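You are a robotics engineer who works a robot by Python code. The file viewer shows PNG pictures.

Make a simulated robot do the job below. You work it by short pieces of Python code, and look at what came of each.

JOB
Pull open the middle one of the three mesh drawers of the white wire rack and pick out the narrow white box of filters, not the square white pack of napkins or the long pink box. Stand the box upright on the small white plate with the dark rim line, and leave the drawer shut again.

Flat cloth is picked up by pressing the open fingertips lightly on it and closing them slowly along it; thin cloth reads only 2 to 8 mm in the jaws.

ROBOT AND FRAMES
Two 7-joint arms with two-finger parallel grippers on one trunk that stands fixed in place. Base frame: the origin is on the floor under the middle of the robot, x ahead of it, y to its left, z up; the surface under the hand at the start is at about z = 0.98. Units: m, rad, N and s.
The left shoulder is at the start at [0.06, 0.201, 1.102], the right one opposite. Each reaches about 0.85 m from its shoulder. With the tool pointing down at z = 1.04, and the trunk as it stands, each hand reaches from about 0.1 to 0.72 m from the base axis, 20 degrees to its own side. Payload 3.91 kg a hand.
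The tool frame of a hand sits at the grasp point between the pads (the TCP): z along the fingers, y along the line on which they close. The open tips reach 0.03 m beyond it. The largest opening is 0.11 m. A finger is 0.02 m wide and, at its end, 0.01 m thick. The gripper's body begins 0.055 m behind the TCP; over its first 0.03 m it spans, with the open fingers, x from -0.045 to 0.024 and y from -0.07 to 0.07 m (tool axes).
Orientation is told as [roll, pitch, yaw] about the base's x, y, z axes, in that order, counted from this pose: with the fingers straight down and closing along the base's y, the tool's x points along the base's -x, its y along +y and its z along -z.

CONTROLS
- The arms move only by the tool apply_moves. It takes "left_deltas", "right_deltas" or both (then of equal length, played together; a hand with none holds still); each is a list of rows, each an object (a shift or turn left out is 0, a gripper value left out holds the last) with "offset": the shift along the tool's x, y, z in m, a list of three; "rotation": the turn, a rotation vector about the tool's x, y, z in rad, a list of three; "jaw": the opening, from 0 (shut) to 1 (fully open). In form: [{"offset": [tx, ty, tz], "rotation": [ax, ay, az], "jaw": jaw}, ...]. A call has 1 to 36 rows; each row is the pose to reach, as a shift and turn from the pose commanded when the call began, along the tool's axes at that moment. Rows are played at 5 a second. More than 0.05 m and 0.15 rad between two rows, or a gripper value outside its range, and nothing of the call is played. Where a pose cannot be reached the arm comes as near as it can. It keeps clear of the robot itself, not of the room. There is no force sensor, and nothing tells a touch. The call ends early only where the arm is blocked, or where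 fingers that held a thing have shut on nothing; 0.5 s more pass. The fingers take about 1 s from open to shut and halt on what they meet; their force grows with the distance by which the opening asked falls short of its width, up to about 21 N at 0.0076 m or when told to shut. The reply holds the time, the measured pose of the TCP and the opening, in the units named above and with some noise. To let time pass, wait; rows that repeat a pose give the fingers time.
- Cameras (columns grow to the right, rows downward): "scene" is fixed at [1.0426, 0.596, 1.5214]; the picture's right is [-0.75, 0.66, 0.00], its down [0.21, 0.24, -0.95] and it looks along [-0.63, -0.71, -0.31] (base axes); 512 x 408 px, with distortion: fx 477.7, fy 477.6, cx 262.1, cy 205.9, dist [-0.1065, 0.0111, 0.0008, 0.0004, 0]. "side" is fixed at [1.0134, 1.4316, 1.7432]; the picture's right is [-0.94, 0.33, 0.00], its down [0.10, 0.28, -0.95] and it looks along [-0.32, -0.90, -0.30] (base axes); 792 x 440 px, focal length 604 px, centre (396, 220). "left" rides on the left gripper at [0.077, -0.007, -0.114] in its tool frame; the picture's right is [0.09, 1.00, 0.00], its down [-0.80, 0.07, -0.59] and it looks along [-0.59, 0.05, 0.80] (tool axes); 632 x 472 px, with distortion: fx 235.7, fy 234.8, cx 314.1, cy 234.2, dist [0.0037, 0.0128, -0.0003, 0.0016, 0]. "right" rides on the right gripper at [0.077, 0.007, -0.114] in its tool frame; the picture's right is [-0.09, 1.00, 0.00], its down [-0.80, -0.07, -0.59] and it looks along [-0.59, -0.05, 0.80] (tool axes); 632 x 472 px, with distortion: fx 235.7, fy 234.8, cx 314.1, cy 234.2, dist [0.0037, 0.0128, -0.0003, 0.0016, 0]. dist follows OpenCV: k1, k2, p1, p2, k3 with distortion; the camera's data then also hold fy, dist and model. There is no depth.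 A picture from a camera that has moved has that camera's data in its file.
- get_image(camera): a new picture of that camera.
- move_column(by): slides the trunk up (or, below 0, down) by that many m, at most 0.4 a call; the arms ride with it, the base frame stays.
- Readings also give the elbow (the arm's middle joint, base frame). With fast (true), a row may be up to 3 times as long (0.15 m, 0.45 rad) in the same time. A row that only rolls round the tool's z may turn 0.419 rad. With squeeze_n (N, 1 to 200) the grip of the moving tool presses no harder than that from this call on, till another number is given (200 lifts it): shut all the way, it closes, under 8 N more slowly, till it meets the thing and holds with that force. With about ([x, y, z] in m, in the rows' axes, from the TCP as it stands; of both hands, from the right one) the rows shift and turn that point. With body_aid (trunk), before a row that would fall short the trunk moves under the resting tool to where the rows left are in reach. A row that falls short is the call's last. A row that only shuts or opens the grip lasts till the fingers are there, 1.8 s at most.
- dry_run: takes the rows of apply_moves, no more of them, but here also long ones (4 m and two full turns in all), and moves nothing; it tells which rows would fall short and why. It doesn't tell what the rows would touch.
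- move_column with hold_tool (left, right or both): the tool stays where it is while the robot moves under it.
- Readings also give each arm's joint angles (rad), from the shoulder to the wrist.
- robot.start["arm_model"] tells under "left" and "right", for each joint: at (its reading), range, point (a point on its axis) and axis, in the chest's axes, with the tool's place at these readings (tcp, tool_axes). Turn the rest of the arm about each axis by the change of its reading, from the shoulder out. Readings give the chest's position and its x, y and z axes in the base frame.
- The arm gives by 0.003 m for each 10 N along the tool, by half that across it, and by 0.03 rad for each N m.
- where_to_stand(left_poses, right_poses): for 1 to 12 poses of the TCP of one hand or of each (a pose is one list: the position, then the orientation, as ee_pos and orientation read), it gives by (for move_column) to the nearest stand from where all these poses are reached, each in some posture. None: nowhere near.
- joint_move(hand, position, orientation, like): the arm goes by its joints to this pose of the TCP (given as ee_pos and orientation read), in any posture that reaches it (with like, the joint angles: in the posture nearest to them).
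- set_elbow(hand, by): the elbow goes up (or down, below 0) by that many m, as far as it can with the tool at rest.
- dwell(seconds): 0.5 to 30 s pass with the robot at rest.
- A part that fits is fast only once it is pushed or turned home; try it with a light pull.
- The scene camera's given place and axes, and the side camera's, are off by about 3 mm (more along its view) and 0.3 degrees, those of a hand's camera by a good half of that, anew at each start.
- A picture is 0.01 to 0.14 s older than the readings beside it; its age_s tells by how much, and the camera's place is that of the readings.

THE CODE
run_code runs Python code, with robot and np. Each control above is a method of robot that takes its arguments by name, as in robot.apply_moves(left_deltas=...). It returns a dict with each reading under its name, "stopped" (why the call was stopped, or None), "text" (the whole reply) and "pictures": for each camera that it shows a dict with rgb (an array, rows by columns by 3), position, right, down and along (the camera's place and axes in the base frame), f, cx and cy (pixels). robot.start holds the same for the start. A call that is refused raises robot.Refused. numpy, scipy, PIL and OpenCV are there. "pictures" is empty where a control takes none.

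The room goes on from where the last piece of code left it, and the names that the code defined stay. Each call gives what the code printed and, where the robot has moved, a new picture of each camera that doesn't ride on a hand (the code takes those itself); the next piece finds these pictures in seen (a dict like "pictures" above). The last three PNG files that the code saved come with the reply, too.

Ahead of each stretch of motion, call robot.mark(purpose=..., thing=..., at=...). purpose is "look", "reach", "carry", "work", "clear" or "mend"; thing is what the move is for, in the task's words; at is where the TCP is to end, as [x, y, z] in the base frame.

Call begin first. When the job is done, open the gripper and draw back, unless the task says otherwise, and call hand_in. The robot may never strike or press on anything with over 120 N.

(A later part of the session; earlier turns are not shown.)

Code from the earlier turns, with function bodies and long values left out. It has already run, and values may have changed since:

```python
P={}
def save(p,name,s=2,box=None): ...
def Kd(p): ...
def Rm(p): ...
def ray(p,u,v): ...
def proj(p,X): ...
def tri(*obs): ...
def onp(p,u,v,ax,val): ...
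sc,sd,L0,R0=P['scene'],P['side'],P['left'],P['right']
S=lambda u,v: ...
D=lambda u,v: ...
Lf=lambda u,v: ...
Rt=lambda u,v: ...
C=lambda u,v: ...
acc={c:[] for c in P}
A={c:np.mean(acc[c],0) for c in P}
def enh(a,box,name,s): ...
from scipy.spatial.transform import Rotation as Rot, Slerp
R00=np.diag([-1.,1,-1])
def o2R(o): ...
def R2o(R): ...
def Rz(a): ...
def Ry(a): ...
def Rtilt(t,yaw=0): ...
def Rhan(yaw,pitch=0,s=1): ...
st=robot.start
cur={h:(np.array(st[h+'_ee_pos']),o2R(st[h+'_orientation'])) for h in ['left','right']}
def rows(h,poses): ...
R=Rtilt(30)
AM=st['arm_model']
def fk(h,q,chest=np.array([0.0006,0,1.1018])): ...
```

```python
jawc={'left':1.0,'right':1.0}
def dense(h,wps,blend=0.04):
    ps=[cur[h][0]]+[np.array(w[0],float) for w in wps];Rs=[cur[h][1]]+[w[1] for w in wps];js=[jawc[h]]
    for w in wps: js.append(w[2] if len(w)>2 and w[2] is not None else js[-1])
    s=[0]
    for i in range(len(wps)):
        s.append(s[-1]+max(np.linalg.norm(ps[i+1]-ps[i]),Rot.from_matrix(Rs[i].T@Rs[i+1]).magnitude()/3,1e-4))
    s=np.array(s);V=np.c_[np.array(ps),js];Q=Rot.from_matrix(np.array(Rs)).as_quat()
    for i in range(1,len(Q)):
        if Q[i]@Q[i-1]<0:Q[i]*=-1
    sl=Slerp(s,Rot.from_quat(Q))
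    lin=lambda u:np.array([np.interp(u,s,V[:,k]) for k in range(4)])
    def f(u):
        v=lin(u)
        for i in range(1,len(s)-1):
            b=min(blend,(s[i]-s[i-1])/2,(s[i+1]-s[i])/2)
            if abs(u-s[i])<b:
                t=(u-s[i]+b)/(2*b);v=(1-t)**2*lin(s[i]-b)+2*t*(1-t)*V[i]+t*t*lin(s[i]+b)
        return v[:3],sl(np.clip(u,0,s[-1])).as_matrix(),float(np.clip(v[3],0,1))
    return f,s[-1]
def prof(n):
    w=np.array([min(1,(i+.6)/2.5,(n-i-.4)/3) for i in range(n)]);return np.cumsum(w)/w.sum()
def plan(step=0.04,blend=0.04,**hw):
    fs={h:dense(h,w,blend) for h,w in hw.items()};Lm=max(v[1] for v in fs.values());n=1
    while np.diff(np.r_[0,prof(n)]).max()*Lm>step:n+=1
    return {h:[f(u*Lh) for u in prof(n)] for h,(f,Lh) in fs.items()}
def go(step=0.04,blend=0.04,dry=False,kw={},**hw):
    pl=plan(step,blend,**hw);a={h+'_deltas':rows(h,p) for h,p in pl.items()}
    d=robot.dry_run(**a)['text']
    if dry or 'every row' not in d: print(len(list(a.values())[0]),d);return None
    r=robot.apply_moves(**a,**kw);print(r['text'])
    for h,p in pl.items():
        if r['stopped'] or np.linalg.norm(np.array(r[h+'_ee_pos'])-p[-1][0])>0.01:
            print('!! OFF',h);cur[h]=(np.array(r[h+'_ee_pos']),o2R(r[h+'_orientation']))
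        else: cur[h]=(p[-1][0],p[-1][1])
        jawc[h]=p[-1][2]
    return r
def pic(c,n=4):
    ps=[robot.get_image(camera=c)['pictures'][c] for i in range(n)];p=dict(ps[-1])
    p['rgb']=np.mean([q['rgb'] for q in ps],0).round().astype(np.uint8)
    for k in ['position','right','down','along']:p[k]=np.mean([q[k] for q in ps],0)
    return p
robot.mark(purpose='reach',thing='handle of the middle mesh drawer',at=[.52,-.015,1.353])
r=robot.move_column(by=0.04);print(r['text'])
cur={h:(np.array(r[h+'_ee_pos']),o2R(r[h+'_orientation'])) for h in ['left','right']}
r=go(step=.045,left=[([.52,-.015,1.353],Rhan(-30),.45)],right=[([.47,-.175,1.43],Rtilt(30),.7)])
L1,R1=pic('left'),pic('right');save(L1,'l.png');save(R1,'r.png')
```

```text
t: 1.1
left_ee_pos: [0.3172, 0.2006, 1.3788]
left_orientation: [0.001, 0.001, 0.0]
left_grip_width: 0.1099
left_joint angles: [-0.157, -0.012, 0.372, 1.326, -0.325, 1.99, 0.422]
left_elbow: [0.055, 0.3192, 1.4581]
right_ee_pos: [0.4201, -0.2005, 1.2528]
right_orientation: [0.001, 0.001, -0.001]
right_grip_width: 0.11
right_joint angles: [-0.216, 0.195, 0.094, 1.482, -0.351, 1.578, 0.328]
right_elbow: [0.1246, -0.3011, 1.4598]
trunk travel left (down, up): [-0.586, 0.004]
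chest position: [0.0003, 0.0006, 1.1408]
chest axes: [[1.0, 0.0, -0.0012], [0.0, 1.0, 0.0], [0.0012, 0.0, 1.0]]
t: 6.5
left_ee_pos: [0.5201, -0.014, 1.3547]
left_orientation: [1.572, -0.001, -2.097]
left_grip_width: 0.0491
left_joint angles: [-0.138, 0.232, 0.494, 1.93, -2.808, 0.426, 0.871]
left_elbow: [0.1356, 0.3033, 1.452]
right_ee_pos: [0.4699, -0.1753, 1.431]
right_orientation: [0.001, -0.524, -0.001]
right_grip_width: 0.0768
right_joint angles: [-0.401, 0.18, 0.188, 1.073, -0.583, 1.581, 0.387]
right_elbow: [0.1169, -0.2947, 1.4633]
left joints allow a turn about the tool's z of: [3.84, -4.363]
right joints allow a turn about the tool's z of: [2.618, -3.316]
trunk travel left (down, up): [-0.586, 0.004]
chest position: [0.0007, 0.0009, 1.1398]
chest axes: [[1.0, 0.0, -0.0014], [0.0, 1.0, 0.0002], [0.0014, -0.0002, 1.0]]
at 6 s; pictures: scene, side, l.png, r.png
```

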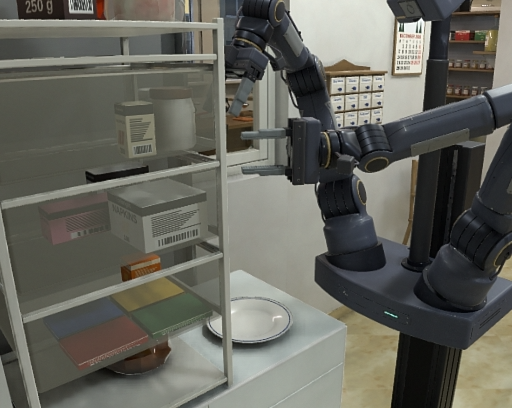

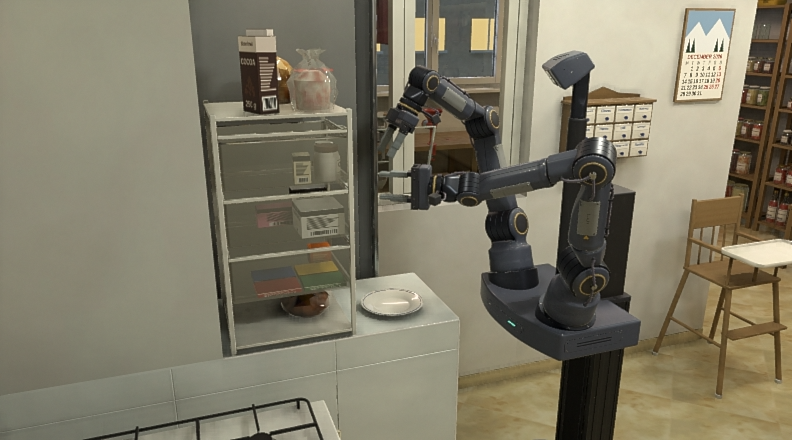

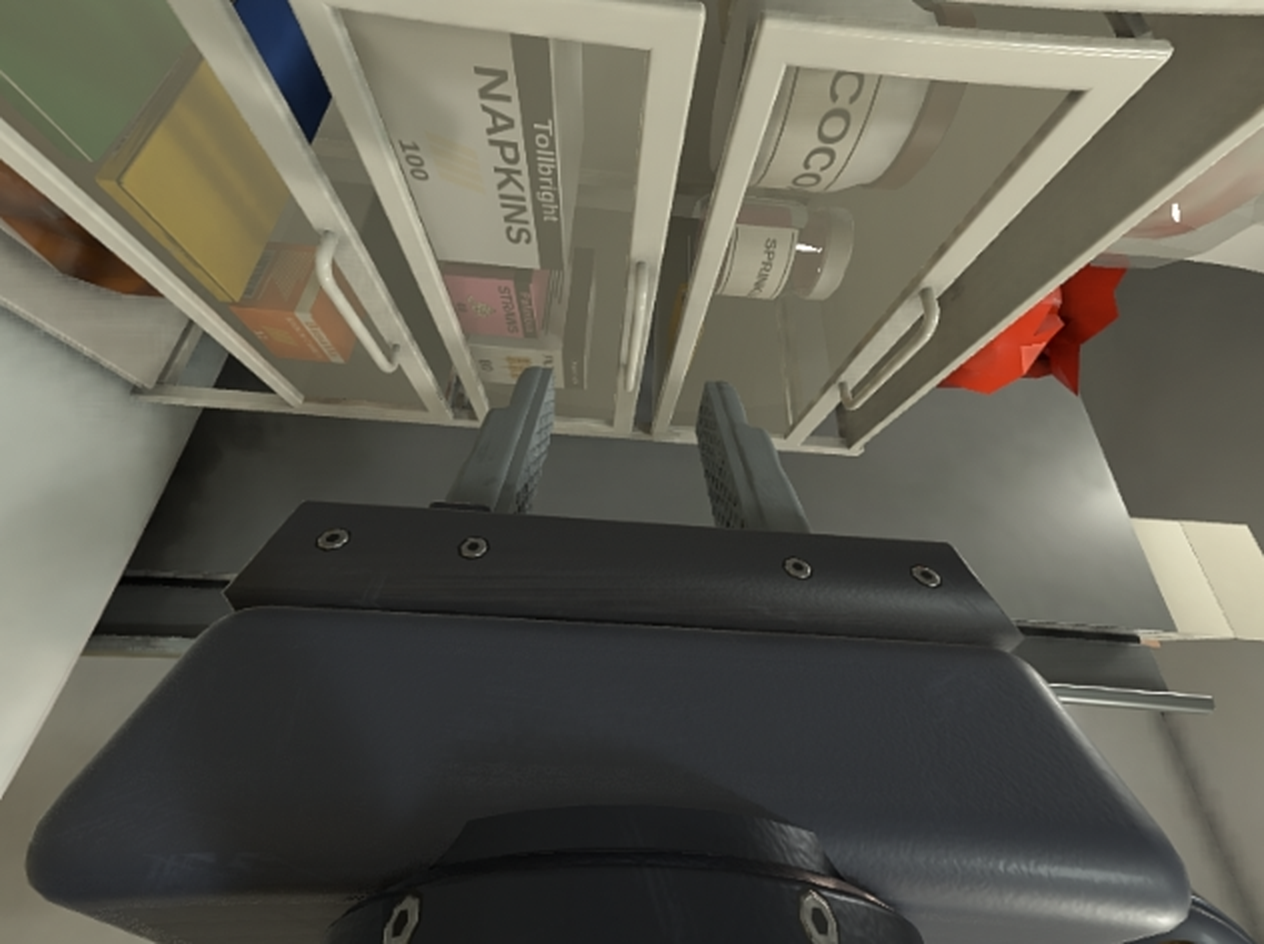

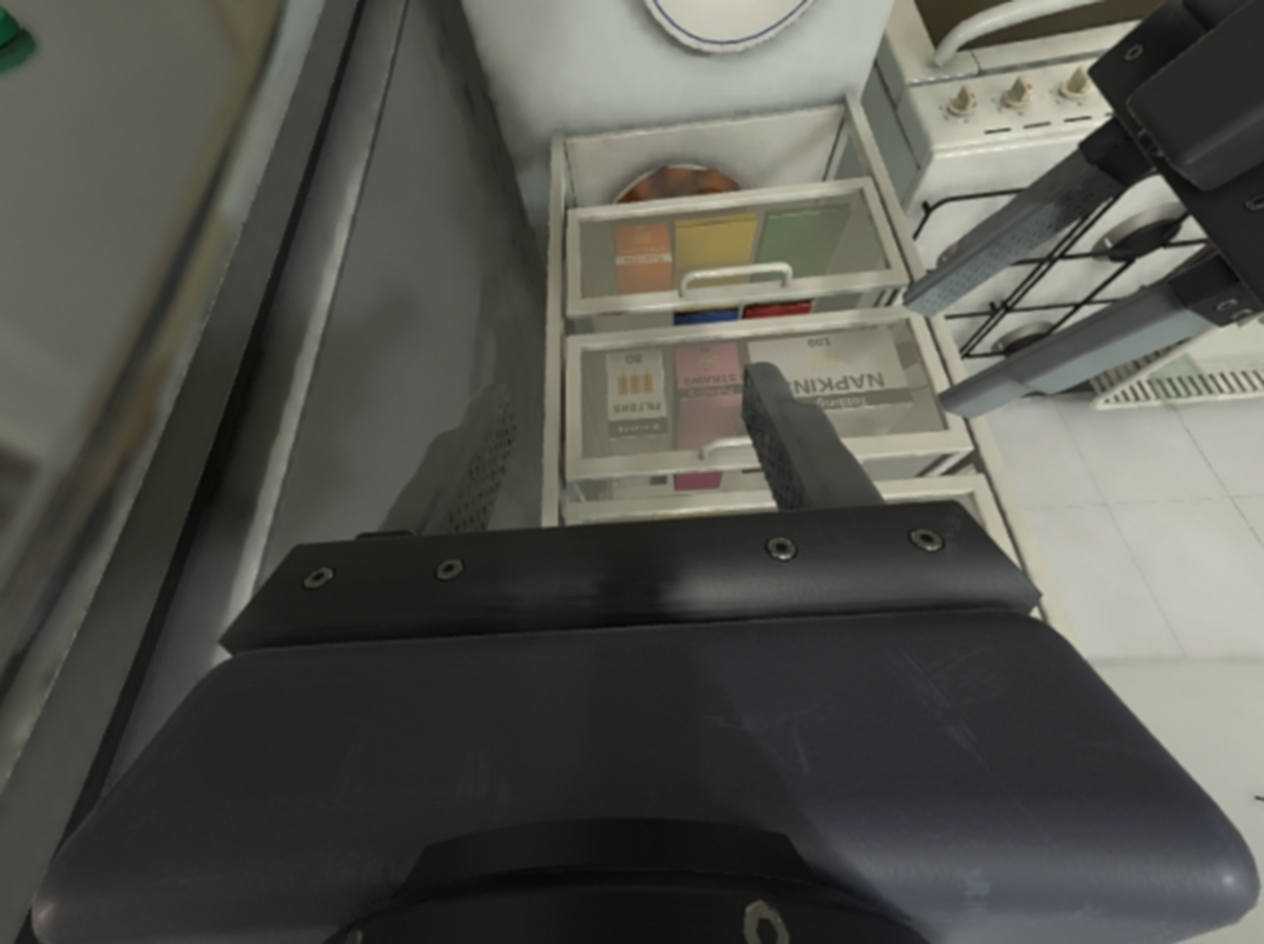

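```python
save(L1,'l.png',5,(130,90,370,240));save(R1,'r.png',6,(270,80,500,270))
```

```text
at 6 s; pictures: l.png, r.png
```

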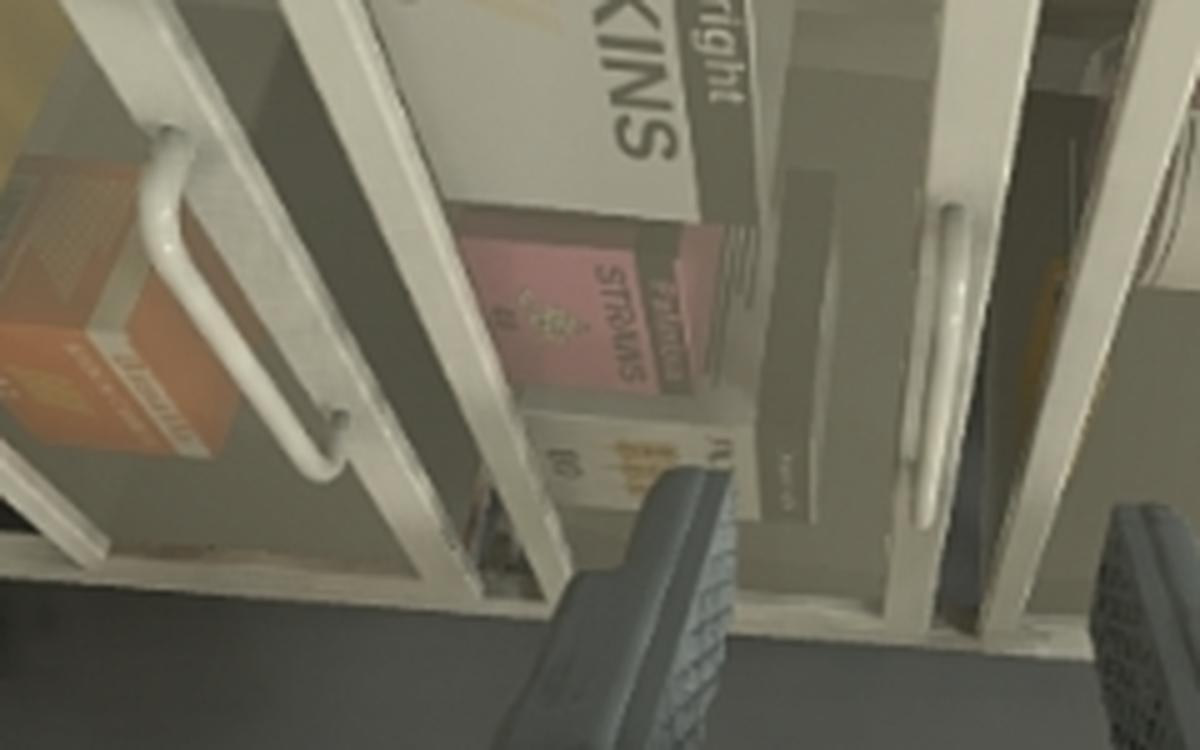

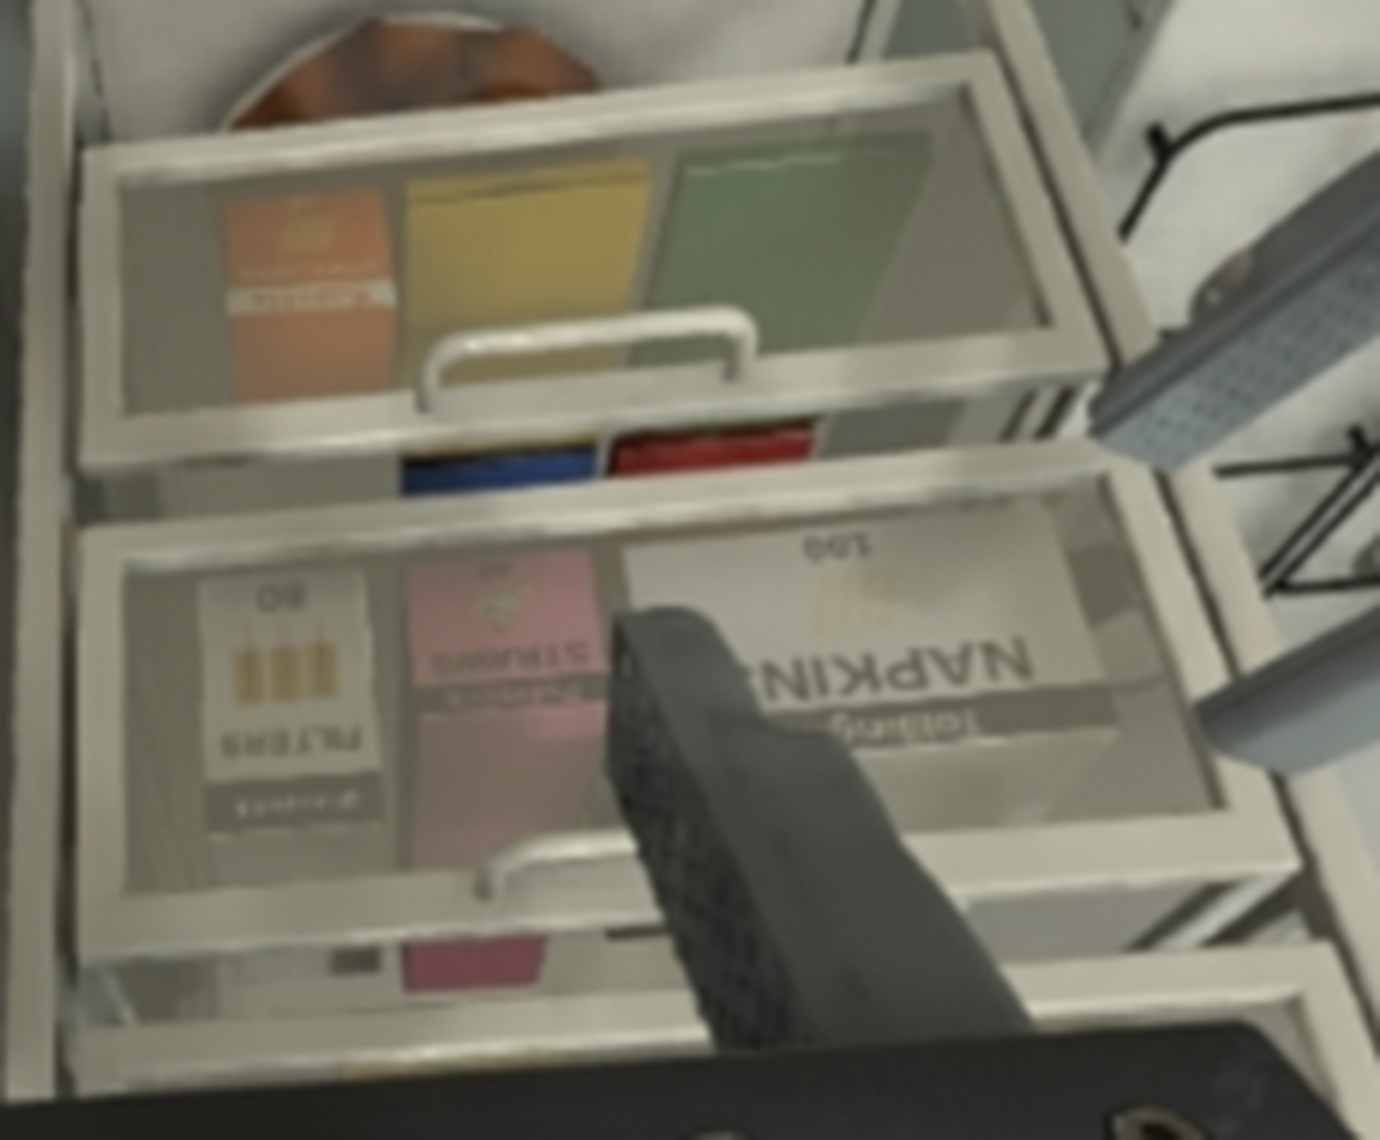

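```python
a=lambda u,v:(L1,130+u/5-.5,90+v/5-.5); b=lambda u,v:(R1,270+u/6-.5,80+v/6-.5); a2=lambda u,v:(L1,u/2-.5,v/2-.5)
print('low foot L',tri(a(178,140),b(733,375)),'R',tri(a(338,416),b(427,405)))
print('low bend L',tri(a(158,225),b(738,322)),'R',tri(a(322,470),b(440,357)))
print('mid corner TR',tri(a(930,632),b(80,955)),'TL',tri(a2(702,4),b(1298,866)))
print('low corner TR',tri(a(478,596),b(82,462)))
print('top bottom L',tri(a2(764,16),b(1328,942)))
print('filters band',tri(a(755,424),b(380,770)),tri(a(760,520),b(205,784)))
print('filters top',tri(a(812,428),b(385,822)),tri(a(810,522),b(208,835)))
print('pink top',tri(a(693,394),b(415,712)), tri(a(663,393),b(413,686)))
print('napk',tri(a2(510,33),b(1108,682)))
print('mid foot R',onp(*b(487,892),0,.648),'L',onp(*a(953,212),0,.648))
print('mid bar',onp(*b(600,845),0,.625),onp(*a(950,330),0,.625),onp(*a(930,480),0,.625))
print('low bar',onp(*b(600,332),0,.625),onp(*a(235,350),0,.625))
```

```text
low foot L (array([ 0.638 , -0.0576,  1.2153]), [0.0007, 0.0007]) R (array([ 0.6385, -0.1378,  1.2145]), [0.0001, 0.0001])
low bend L (array([ 0.62  , -0.0604,  1.2154]), [0.0008, 0.0008]) R (array([ 0.6206, -0.1351,  1.216 ]), [0.0001, 0.0001])
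mid corner TR (array([ 0.639 , -0.2299,  1.3681]), [0.0013, 0.0013]) TL (array([0.6397, 0.0375, 1.3667]), [0.0008, 0.0008])
low corner TR (array([ 0.6403, -0.2311,  1.2227]), [0.0009, 0.0009])
top bottom L (array([0.6386, 0.0369, 1.3851]), [0.0008, 0.0008])
filters band (array([ 0.6611, -0.1575,  1.3131]), [0.0011, 0.0011]) (array([ 0.6597, -0.2025,  1.3131]), [0.0002, 0.0002])
filters top (array([ 0.6611, -0.1573,  1.3285]), [0.0014, 0.0014]) (array([ 0.6599, -0.2021,  1.3282]), [0.0006, 0.0006])
pink top (array([ 0.6611, -0.1472,  1.297 ]), [0.0013, 0.0013]) (array([ 0.6606, -0.1471,  1.2893]), [0.0012, 0.0012])
napk (array([0.6534, 0.0195, 1.3075]), [0.0002, 0.0002])
mid foot R [ 0.648  -0.136   1.3543] L [ 0.648  -0.0655  1.3599]
mid bar [ 0.625  -0.1131  1.3554] [ 0.625  -0.0735  1.361 ] [ 0.625  -0.1248  1.3612]
low bar [ 0.625  -0.0931  1.2081] [ 0.625  -0.0989  1.211 ]
at 6 s; pictures: none, as the robot has not moved
```

```python
RH=Rhan(-30)
robot.mark(purpose='reach',thing='handle of the middle mesh drawer',at=[.604,-.072,1.36])
r=go(step=.025,left=[([.604,-.072,1.360],RH,.3)])
r=robot.apply_moves(left_deltas=[{'jaw':0}]);jawc['left']=0;print(r['text'])
L2,R2=pic('left'),pic('right');save(L2,'l.png',4,(180,100,460,300));save(R2,'r.png',4,(250,100,560,300))
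```

```text
t: 8.5
left_ee_pos: [0.6029, -0.0714, 1.3635]
left_orientation: [1.575, -0.003, -2.097]
left_grip_width: 0.0323
left_joint angles: [-0.283, 0.518, 0.408, 1.58, -2.681, 0.387, 0.663]
left_elbow: [0.2195, 0.2564, 1.4345]
right_ee_pos: [0.4699, -0.1756, 1.431]
right_orientation: [0.001, -0.524, -0.001]
right_grip_width: 0.0768
right_joint angles: [-0.401, 0.178, 0.188, 1.075, -0.583, 1.581, 0.387]
right_elbow: [0.1143, -0.2917, 1.4618]
left joints allow a turn about the tool's z of: [4.014, -4.189]
trunk travel left (down, up): [-0.586, 0.004]
chest position: [0.001, 0.0007, 1.1398]
chest axes: [[1.0, 0.0, -0.0017], [0.0, 1.0, 0.0004], [0.0017, -0.0004, 1.0]]
t: 9.2
left_ee_pos: [0.6023, -0.0699, 1.3597]
left_orientation: [1.569, -0.003, -2.1]
left_grip_width: 0.0058
left_joint angles: [-0.281, 0.518, 0.408, 1.583, -2.681, 0.386, 0.663]
left_elbow: [0.2219, 0.2572, 1.4347]
right_ee_pos: [0.4703, -0.1753, 1.4309]
right_orientation: [0.001, -0.524, -0.001]
right_grip_width: 0.0768
right_joint angles: [-0.401, 0.178, 0.188, 1.073, -0.583, 1.581, 0.387]
right_elbow: [0.1148, -0.2942, 1.4621]
left joints allow a turn about the tool's z of: [4.014, -4.189]
trunk travel left (down, up): [-0.586, 0.004]
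chest position: [0.0024, -0.0003, 1.141]
chest axes: [[1.0, 0.0001, -0.002], [-0.0001, 1.0, 0.0002], [0.002, -0.0002, 1.0]]
at 9 s; pictures: scene, side, l.png, r.png
```

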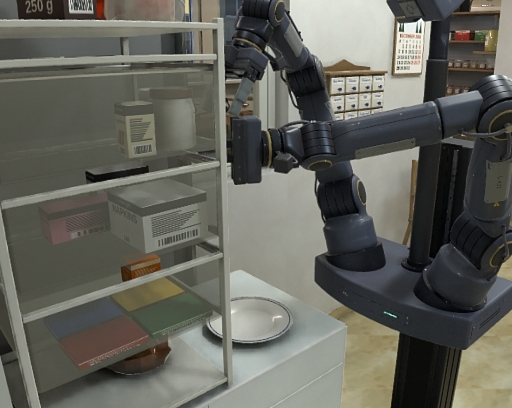

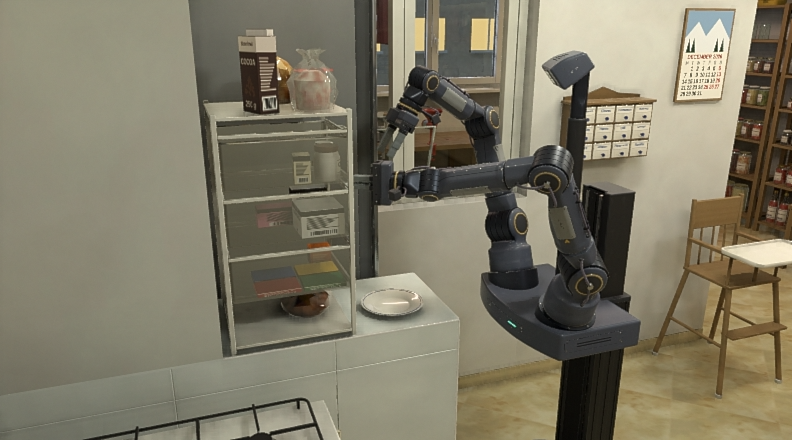

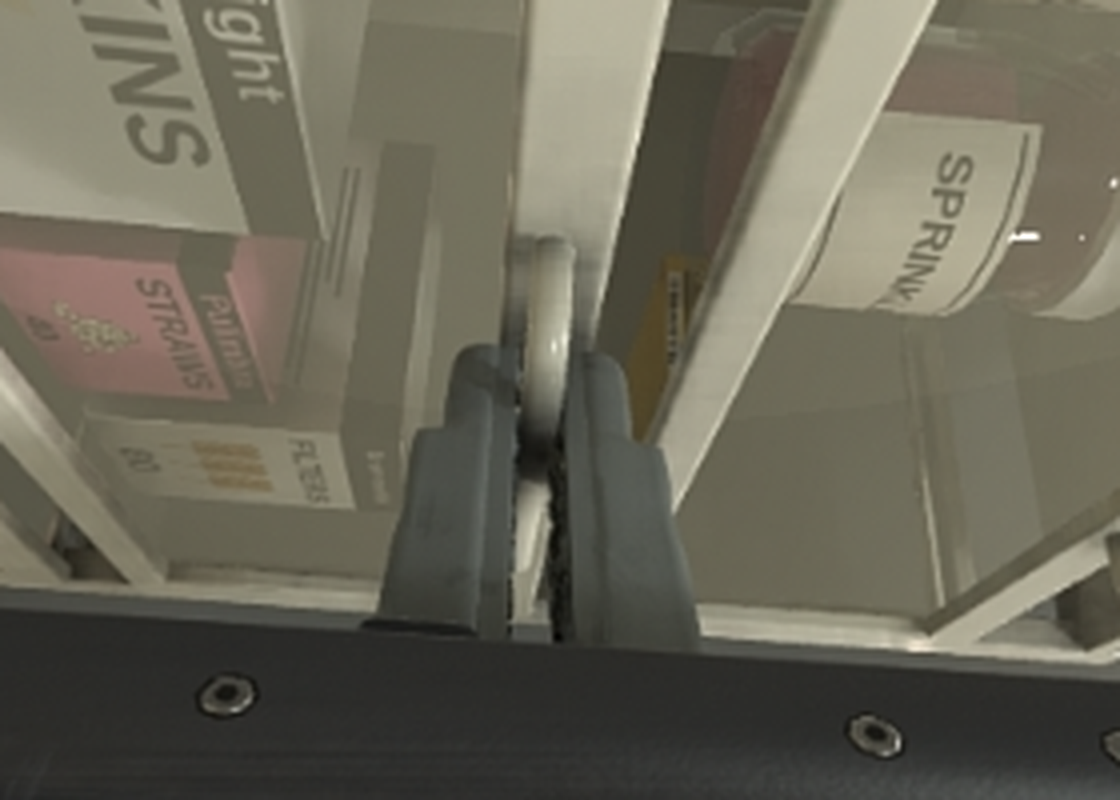

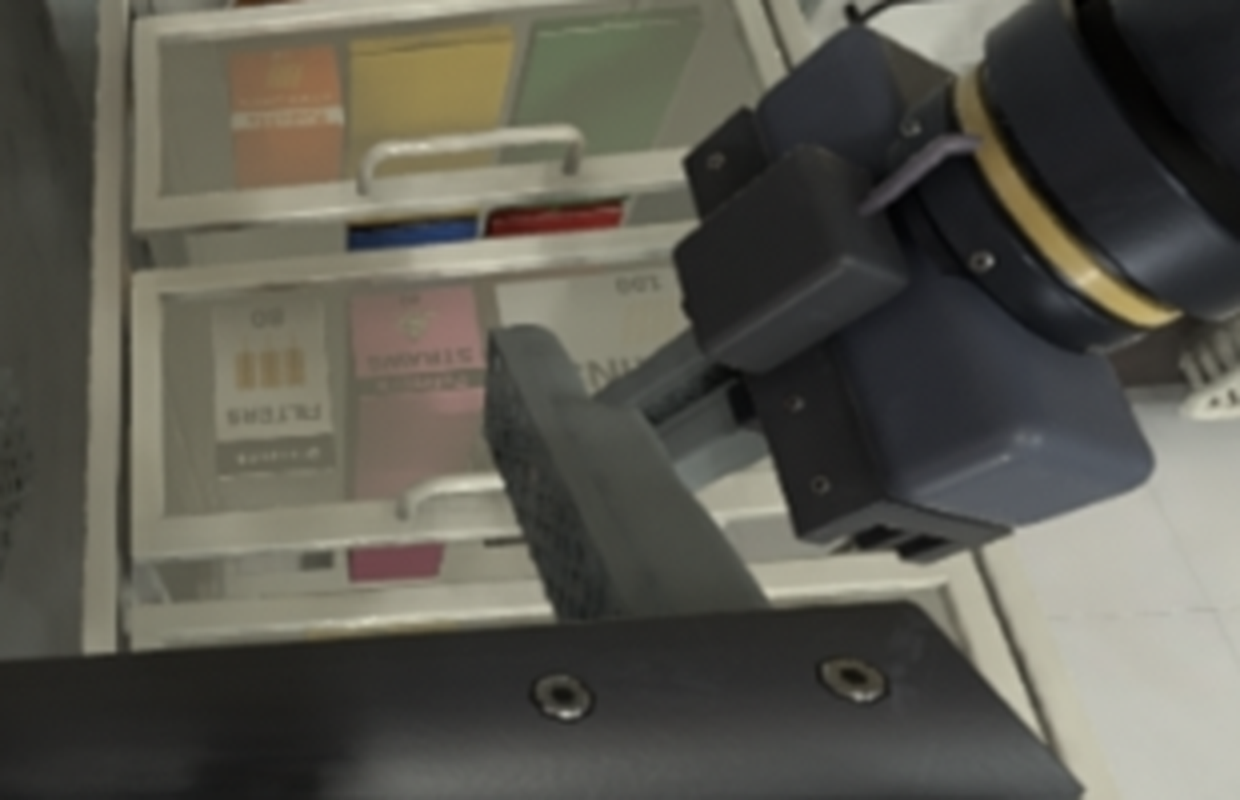

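```python
robot.mark(purpose='work',thing='middle mesh drawer',at=[.439,-.071,1.36])
r=go(step=.016,left=[([.439,-.071,1.360],RH,0)])
L3,R3=pic('left'),pic('right');save(L3,'l.png',2);save(R3,'r.png',2)
```

```text
t: 12.0
left_ee_pos: [0.4394, -0.0699, 1.3596]
left_orientation: [1.568, -0.003, -2.093]
left_grip_width: 0.0058
left_joint angles: [-0.482, 0.182, 0.428, 2.037, -2.375, 0.62, 0.597]
left_elbow: [0.1125, 0.2873, 1.4638]
right_ee_pos: [0.4699, -0.1754, 1.4311]
right_orientation: [0.001, -0.524, -0.001]
right_grip_width: 0.0768
right_joint angles: [-0.403, 0.178, 0.188, 1.072, -0.585, 1.583, 0.389]
right_elbow: [0.1148, -0.2942, 1.4621]
left joints allow a turn about the tool's z of: [3.665, -4.014]
trunk travel left (down, up): [-0.586, 0.004]
chest position: [0.0023, -0.0005, 1.1407]
chest axes: [[1.0, 0.0, -0.0018], [0.0, 1.0, 0.0005], [0.0018, -0.0005, 1.0]]
at 12 s; pictures: scene, side, l.png, r.png
```

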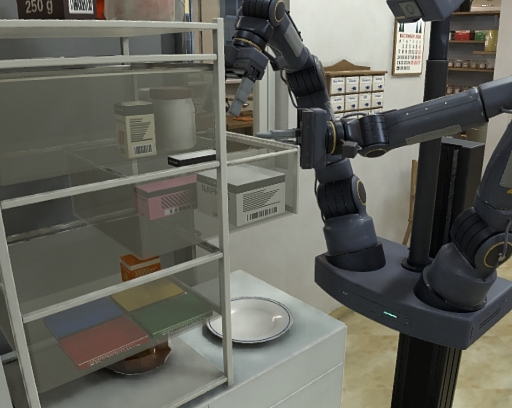

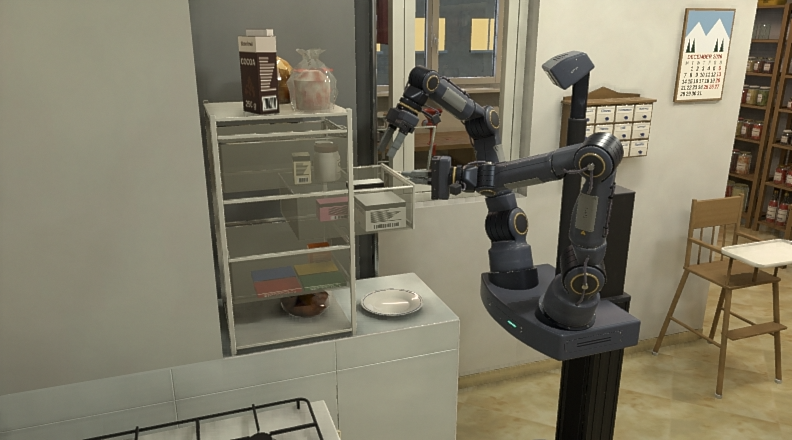

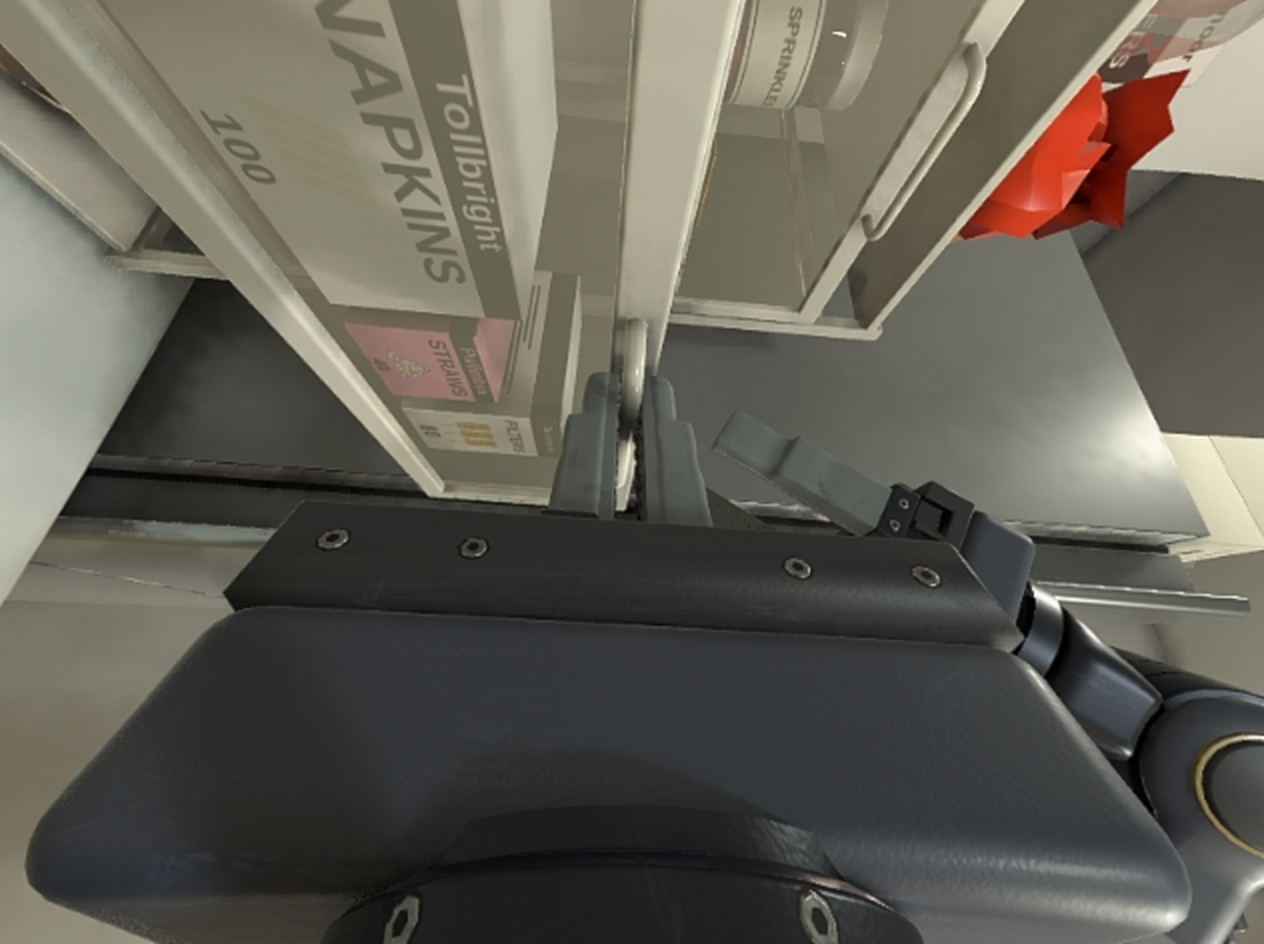

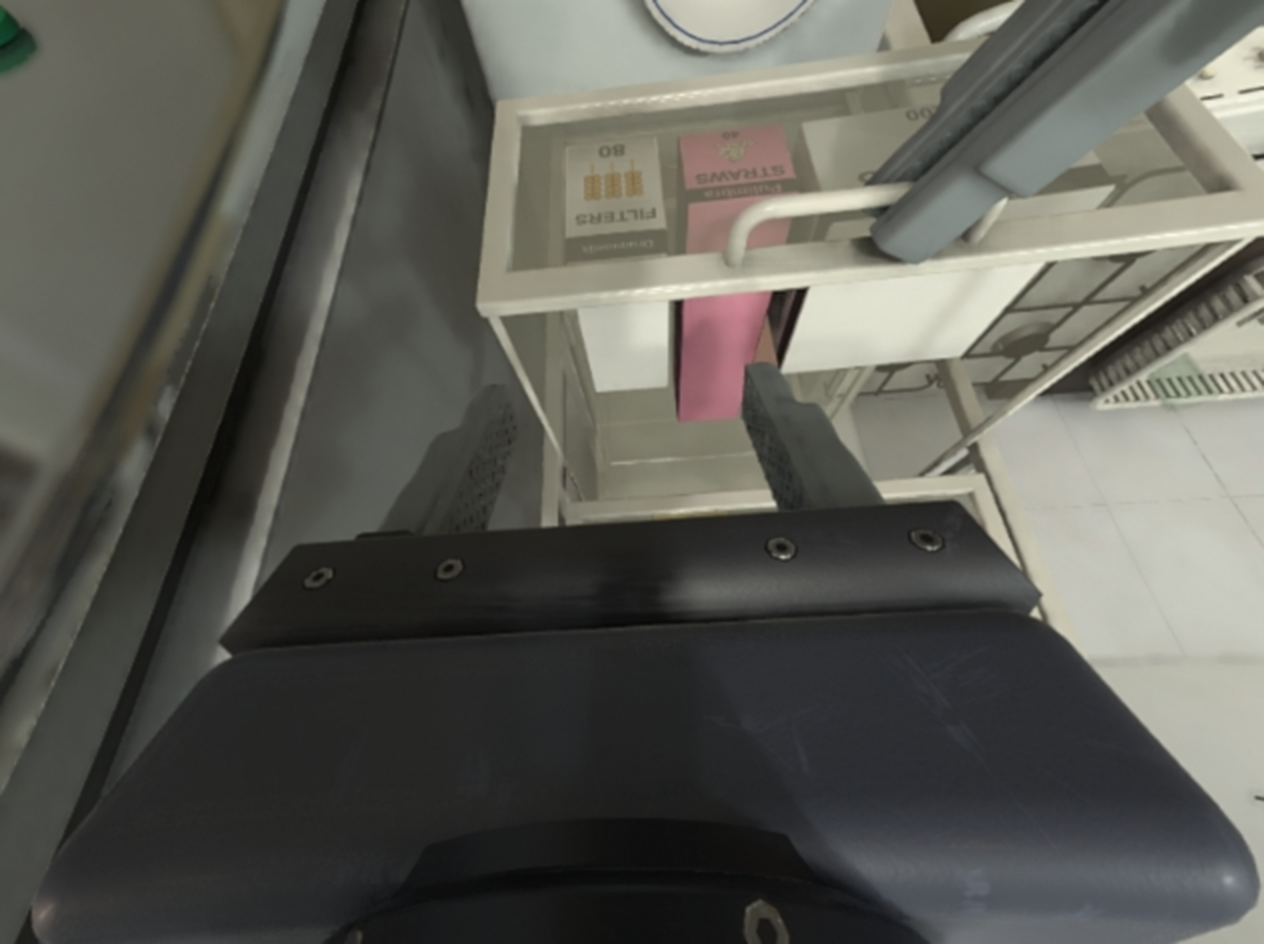

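```python
save(R3,'r.png',6,(210,40,430,270));save(L3,'l.png',6,(170,120,390,280))
S3=pic('scene',8);save(S3,'s.png',7,(140,90,320,240))
```

```text
at 12 s; pictures: r.png, l.png, s.png
```

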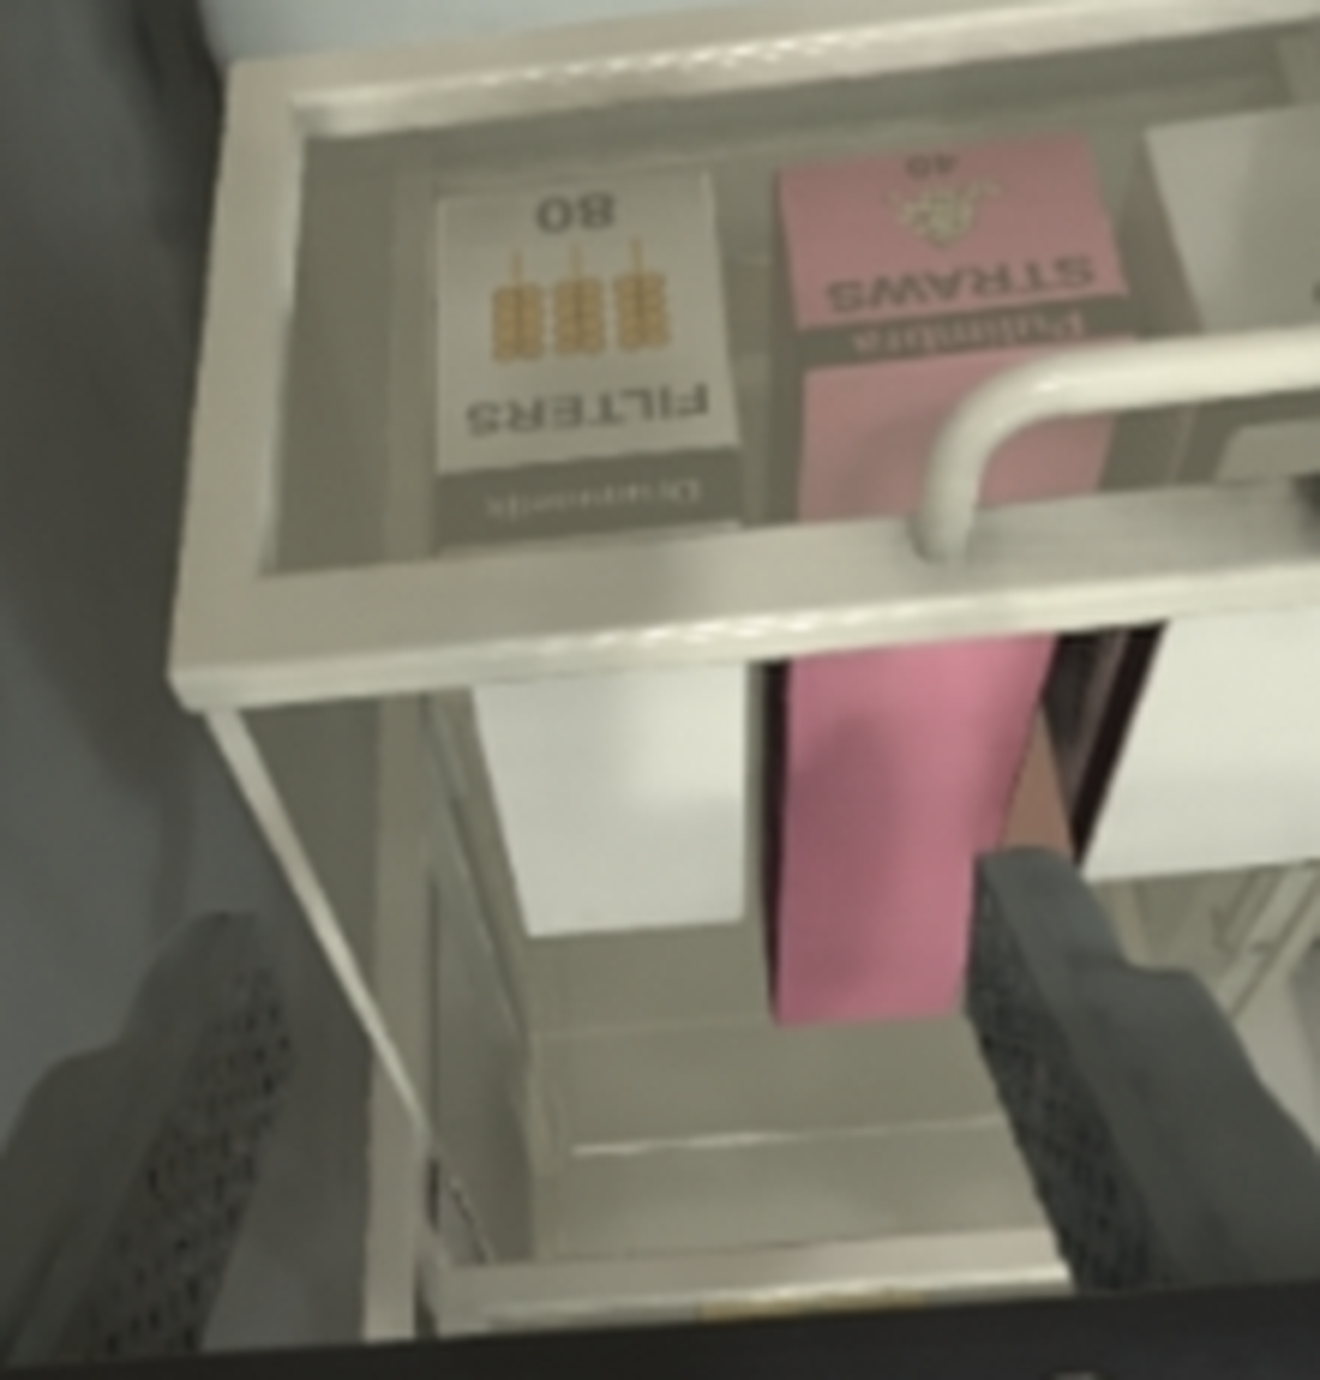

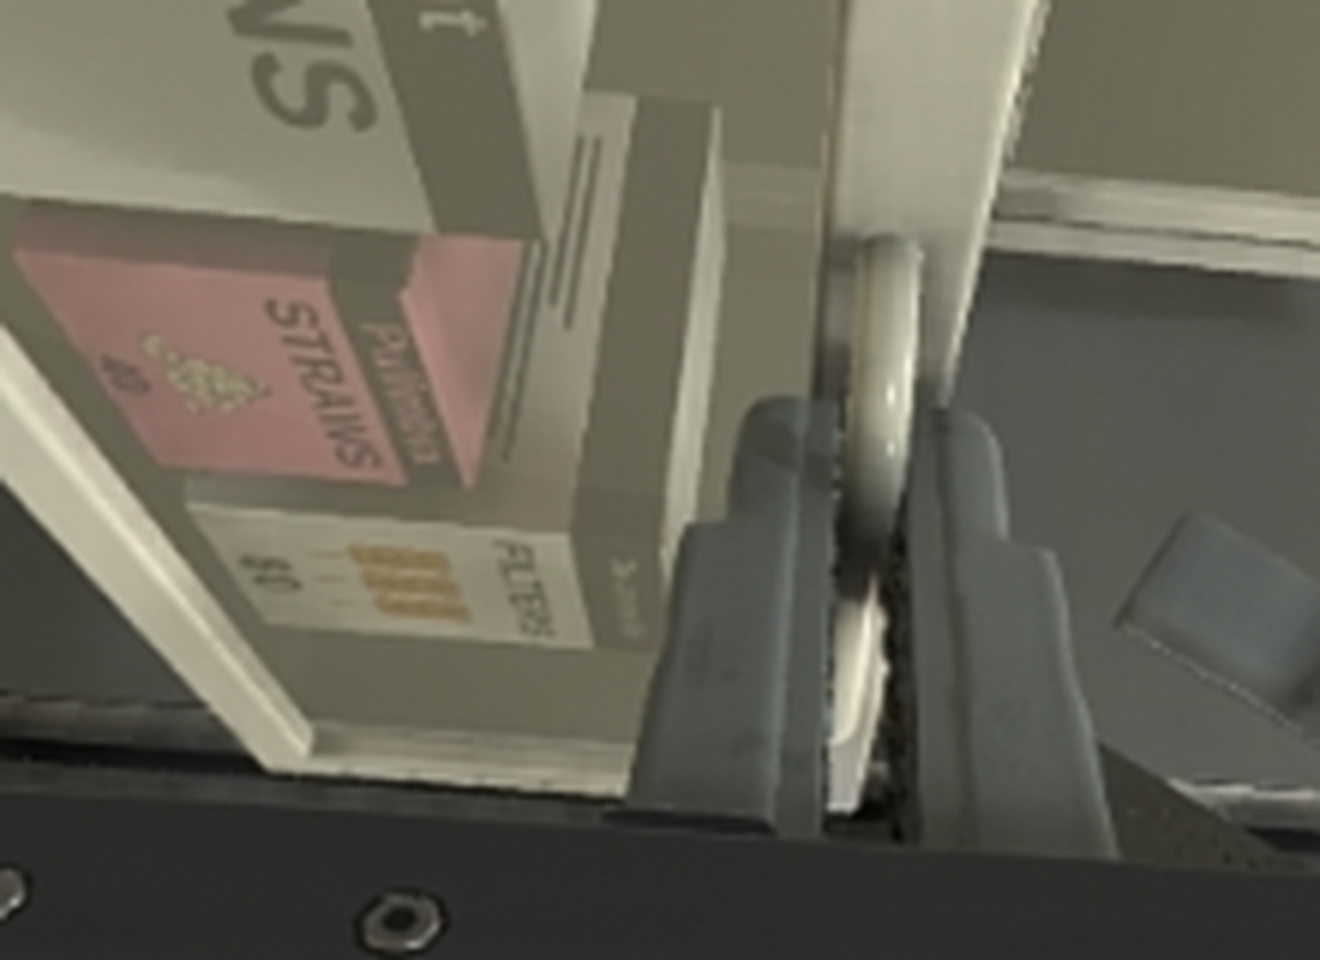

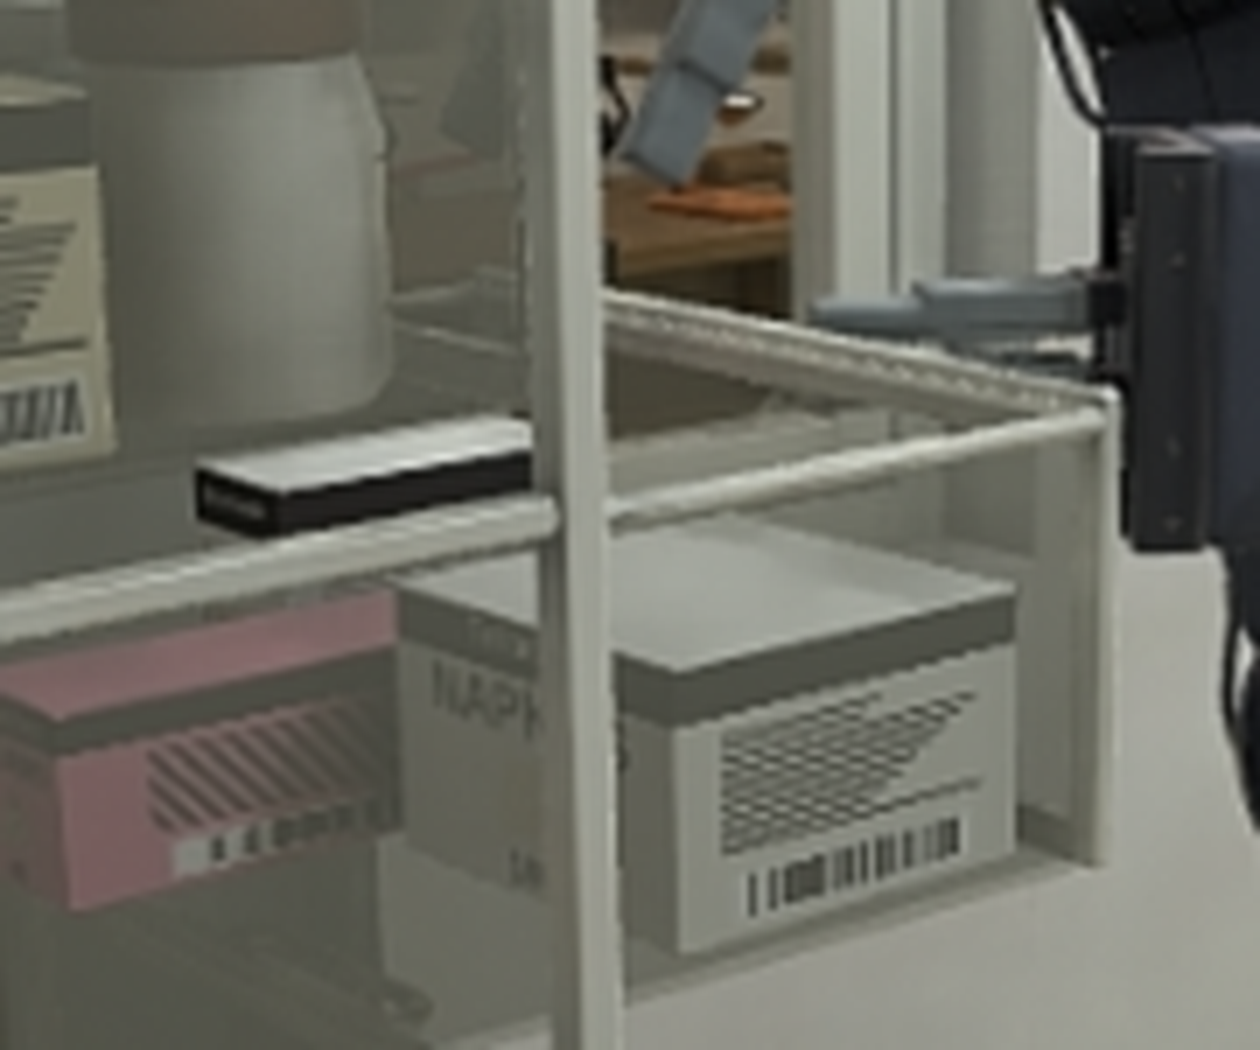

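```python
a=lambda u,v:(L3,170+u/6-.5,120+v/6-.5); b=lambda u,v:(R3,210+u/6-.5,40+v/6-.5)
print('band',tri(a(572,533),b(738,444)),tri(a(591,647),b(440,473)))
print('bottom',tri(a(188,503),b(711,173)),tri(a(268,623),b(440,200)))
print('top front L',tri(a(660,538),b(742,520)),'top rear L',tri(a(713,108),b(742,918)))
print('pink top',tri(a(470,486),b(806,372)))
print('frame bot R',tri(a(268,768),b(230,66)))
for uv in [(742,520),(438,552),(742,918),(528,937),(473,688),(748,662)]:print('top',onp(*b(*uv),2,1.3285))
for uv in [(170,668),(185,705),(238,712),(205,712),(330,915),(415,1100),(700,664)]:print('rim',onp(*b(*uv),2,1.368),onp(*b(*uv),2,1.364))
# finger thickness in the left tool frame
pT,RT=np.array(r['left_ee_pos']),o2R(r['left_orientation'])
def intool(obs,pT,RT,ax,val):
    o,d=ray(*obs);o=RT.T@(o-pT);d=RT.T@d;return (o+d*(val-o[ax])/d[ax]).round(4)
for uv in [(745,420),(728,515),(688,528),(670,640),(635,790),(820,820),(835,420),(998,440),(1052,555),(1085,730),(1115,850),(915,830)]:print(uv,intool(a(*uv),pT,RT,0,.009))
pT,RT=np.array(r['right_ee_pos']),o2R(r['right_orientation'])
for uv in [(980,858),(255,915),(1190,975),(60,1060)]:print('R',uv,intool(b(*uv),pT,RT,0,.009))
```

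```text
band (array([ 0.4938, -0.1575,  1.3137]), [0.001, 0.001]) (array([ 0.4938, -0.2017,  1.3127]), [0.0004, 0.0004])
bottom (array([ 0.494 , -0.1575,  1.2509]), [0.0005, 0.0005]) (array([ 0.4938, -0.2022,  1.2503]), [0.0004, 0.0004])
top front L (array([ 0.4944, -0.158 ,  1.3282]), [0.001, 0.001]) top rear L (array([ 0.5931, -0.1586,  1.3288]), [0.0002, 0.0002])
pink top (array([ 0.4948, -0.1463,  1.2987]), [0.0008, 0.0008])
frame bot R (array([ 0.4739, -0.2309,  1.2458]), [0.0005, 0.0005])
top [ 0.4928 -0.1584  1.3285]
top [ 0.4933 -0.2019  1.3285]
top [ 0.5938 -0.1585  1.3285]
top [ 0.5944 -0.2032  1.3285]
top [ 0.5209 -0.2018  1.3285]
top [ 0.5207 -0.1574  1.3285]
rim [ 0.4706 -0.2292  1.368 ] [ 0.4746 -0.231   1.364 ]
rim [ 0.4768 -0.2297  1.368 ] [ 0.4811 -0.2316  1.364 ]
rim [ 0.4788 -0.2237  1.368 ] [ 0.4831 -0.2254  1.364 ]
rim [ 0.4783 -0.2277  1.368 ] [ 0.4826 -0.2295  1.364 ]
rim [ 0.5237 -0.2244  1.368 ] [ 0.5294 -0.2261  1.364 ]
rim [ 0.588  -0.2251  1.368 ] [ 0.5958 -0.2269  1.364 ]
rim [ 0.4778 -0.1664  1.368 ] [ 0.4821 -0.1663  1.364 ]
(745, 420) [ 0.009  -0.0134  0.0222]
(728, 515) [ 0.009  -0.0135  0.002 ]
(688, 528) [ 0.009  -0.0169 -0.001 ]
(670, 640) [ 0.009  -0.0165 -0.0192]
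(635, 790) [ 0.009  -0.0168 -0.038 ]
(820, 820) [ 0.009  -0.0037 -0.0399]
(835, 420) [ 0.009  -0.0039  0.0239]
(998, 440) [0.009  0.0135 0.0223]
(1052, 555) [ 0.009   0.0168 -0.0009]
(1085, 730) [ 0.009   0.0167 -0.0273]
(1115, 850) [ 0.009   0.0171 -0.041 ]
(915, 830) [ 0.009   0.003  -0.0403]
R (980, 858) [0.009  0.0381 0.0316]
R (255, 915) [ 0.009  -0.0441  0.0322]
R (1190, 975) [0.009  0.0518 0.0024]
R (60, 1060) [ 0.009  -0.0573  0.0027]
at 12 s; pictures: none, as the robot has not moved
```

```python
RP=Rtilt(30)
robot.mark(purpose='reach',thing='narrow white box of filters',at=[.534,-.178,1.337])
r=go(step=.025,right=[([.512,-.178,1.406],RP,.49)])
L4,R4=pic('left'),pic('right');save(R4,'r.png',6,(210,70,430,280));save(L4,'l.png',4,(220,140,520,320))
```

```text
t: 13.1
left_ee_pos: [0.439, -0.0713, 1.3598]
left_orientation: [1.568, -0.003, -2.094]
left_grip_width: 0.0058
left_joint angles: [-0.482, 0.18, 0.429, 2.039, -2.375, 0.62, 0.597]
left_elbow: [0.1125, 0.2873, 1.4638]
right_ee_pos: [0.512, -0.1781, 1.4086]
right_orientation: [-0.004, -0.526, 0.002]
right_grip_width: 0.0539
right_joint angles: [-0.356, 0.258, 0.166, 1.047, -0.574, 1.501, 0.353]
right_elbow: [0.1401, -0.2854, 1.4595]
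right joints allow a turn about the tool's z of: [2.618, -3.491]
trunk travel left (down, up): [-0.586, 0.004]
chest position: [0.0025, -0.0006, 1.1407]
chest axes: [[1.0, 0.0, -0.002], [0.0, 1.0, 0.0005], [0.002, -0.0005, 1.0]]
at 13 s; pictures: scene, side, r.png, l.png
```

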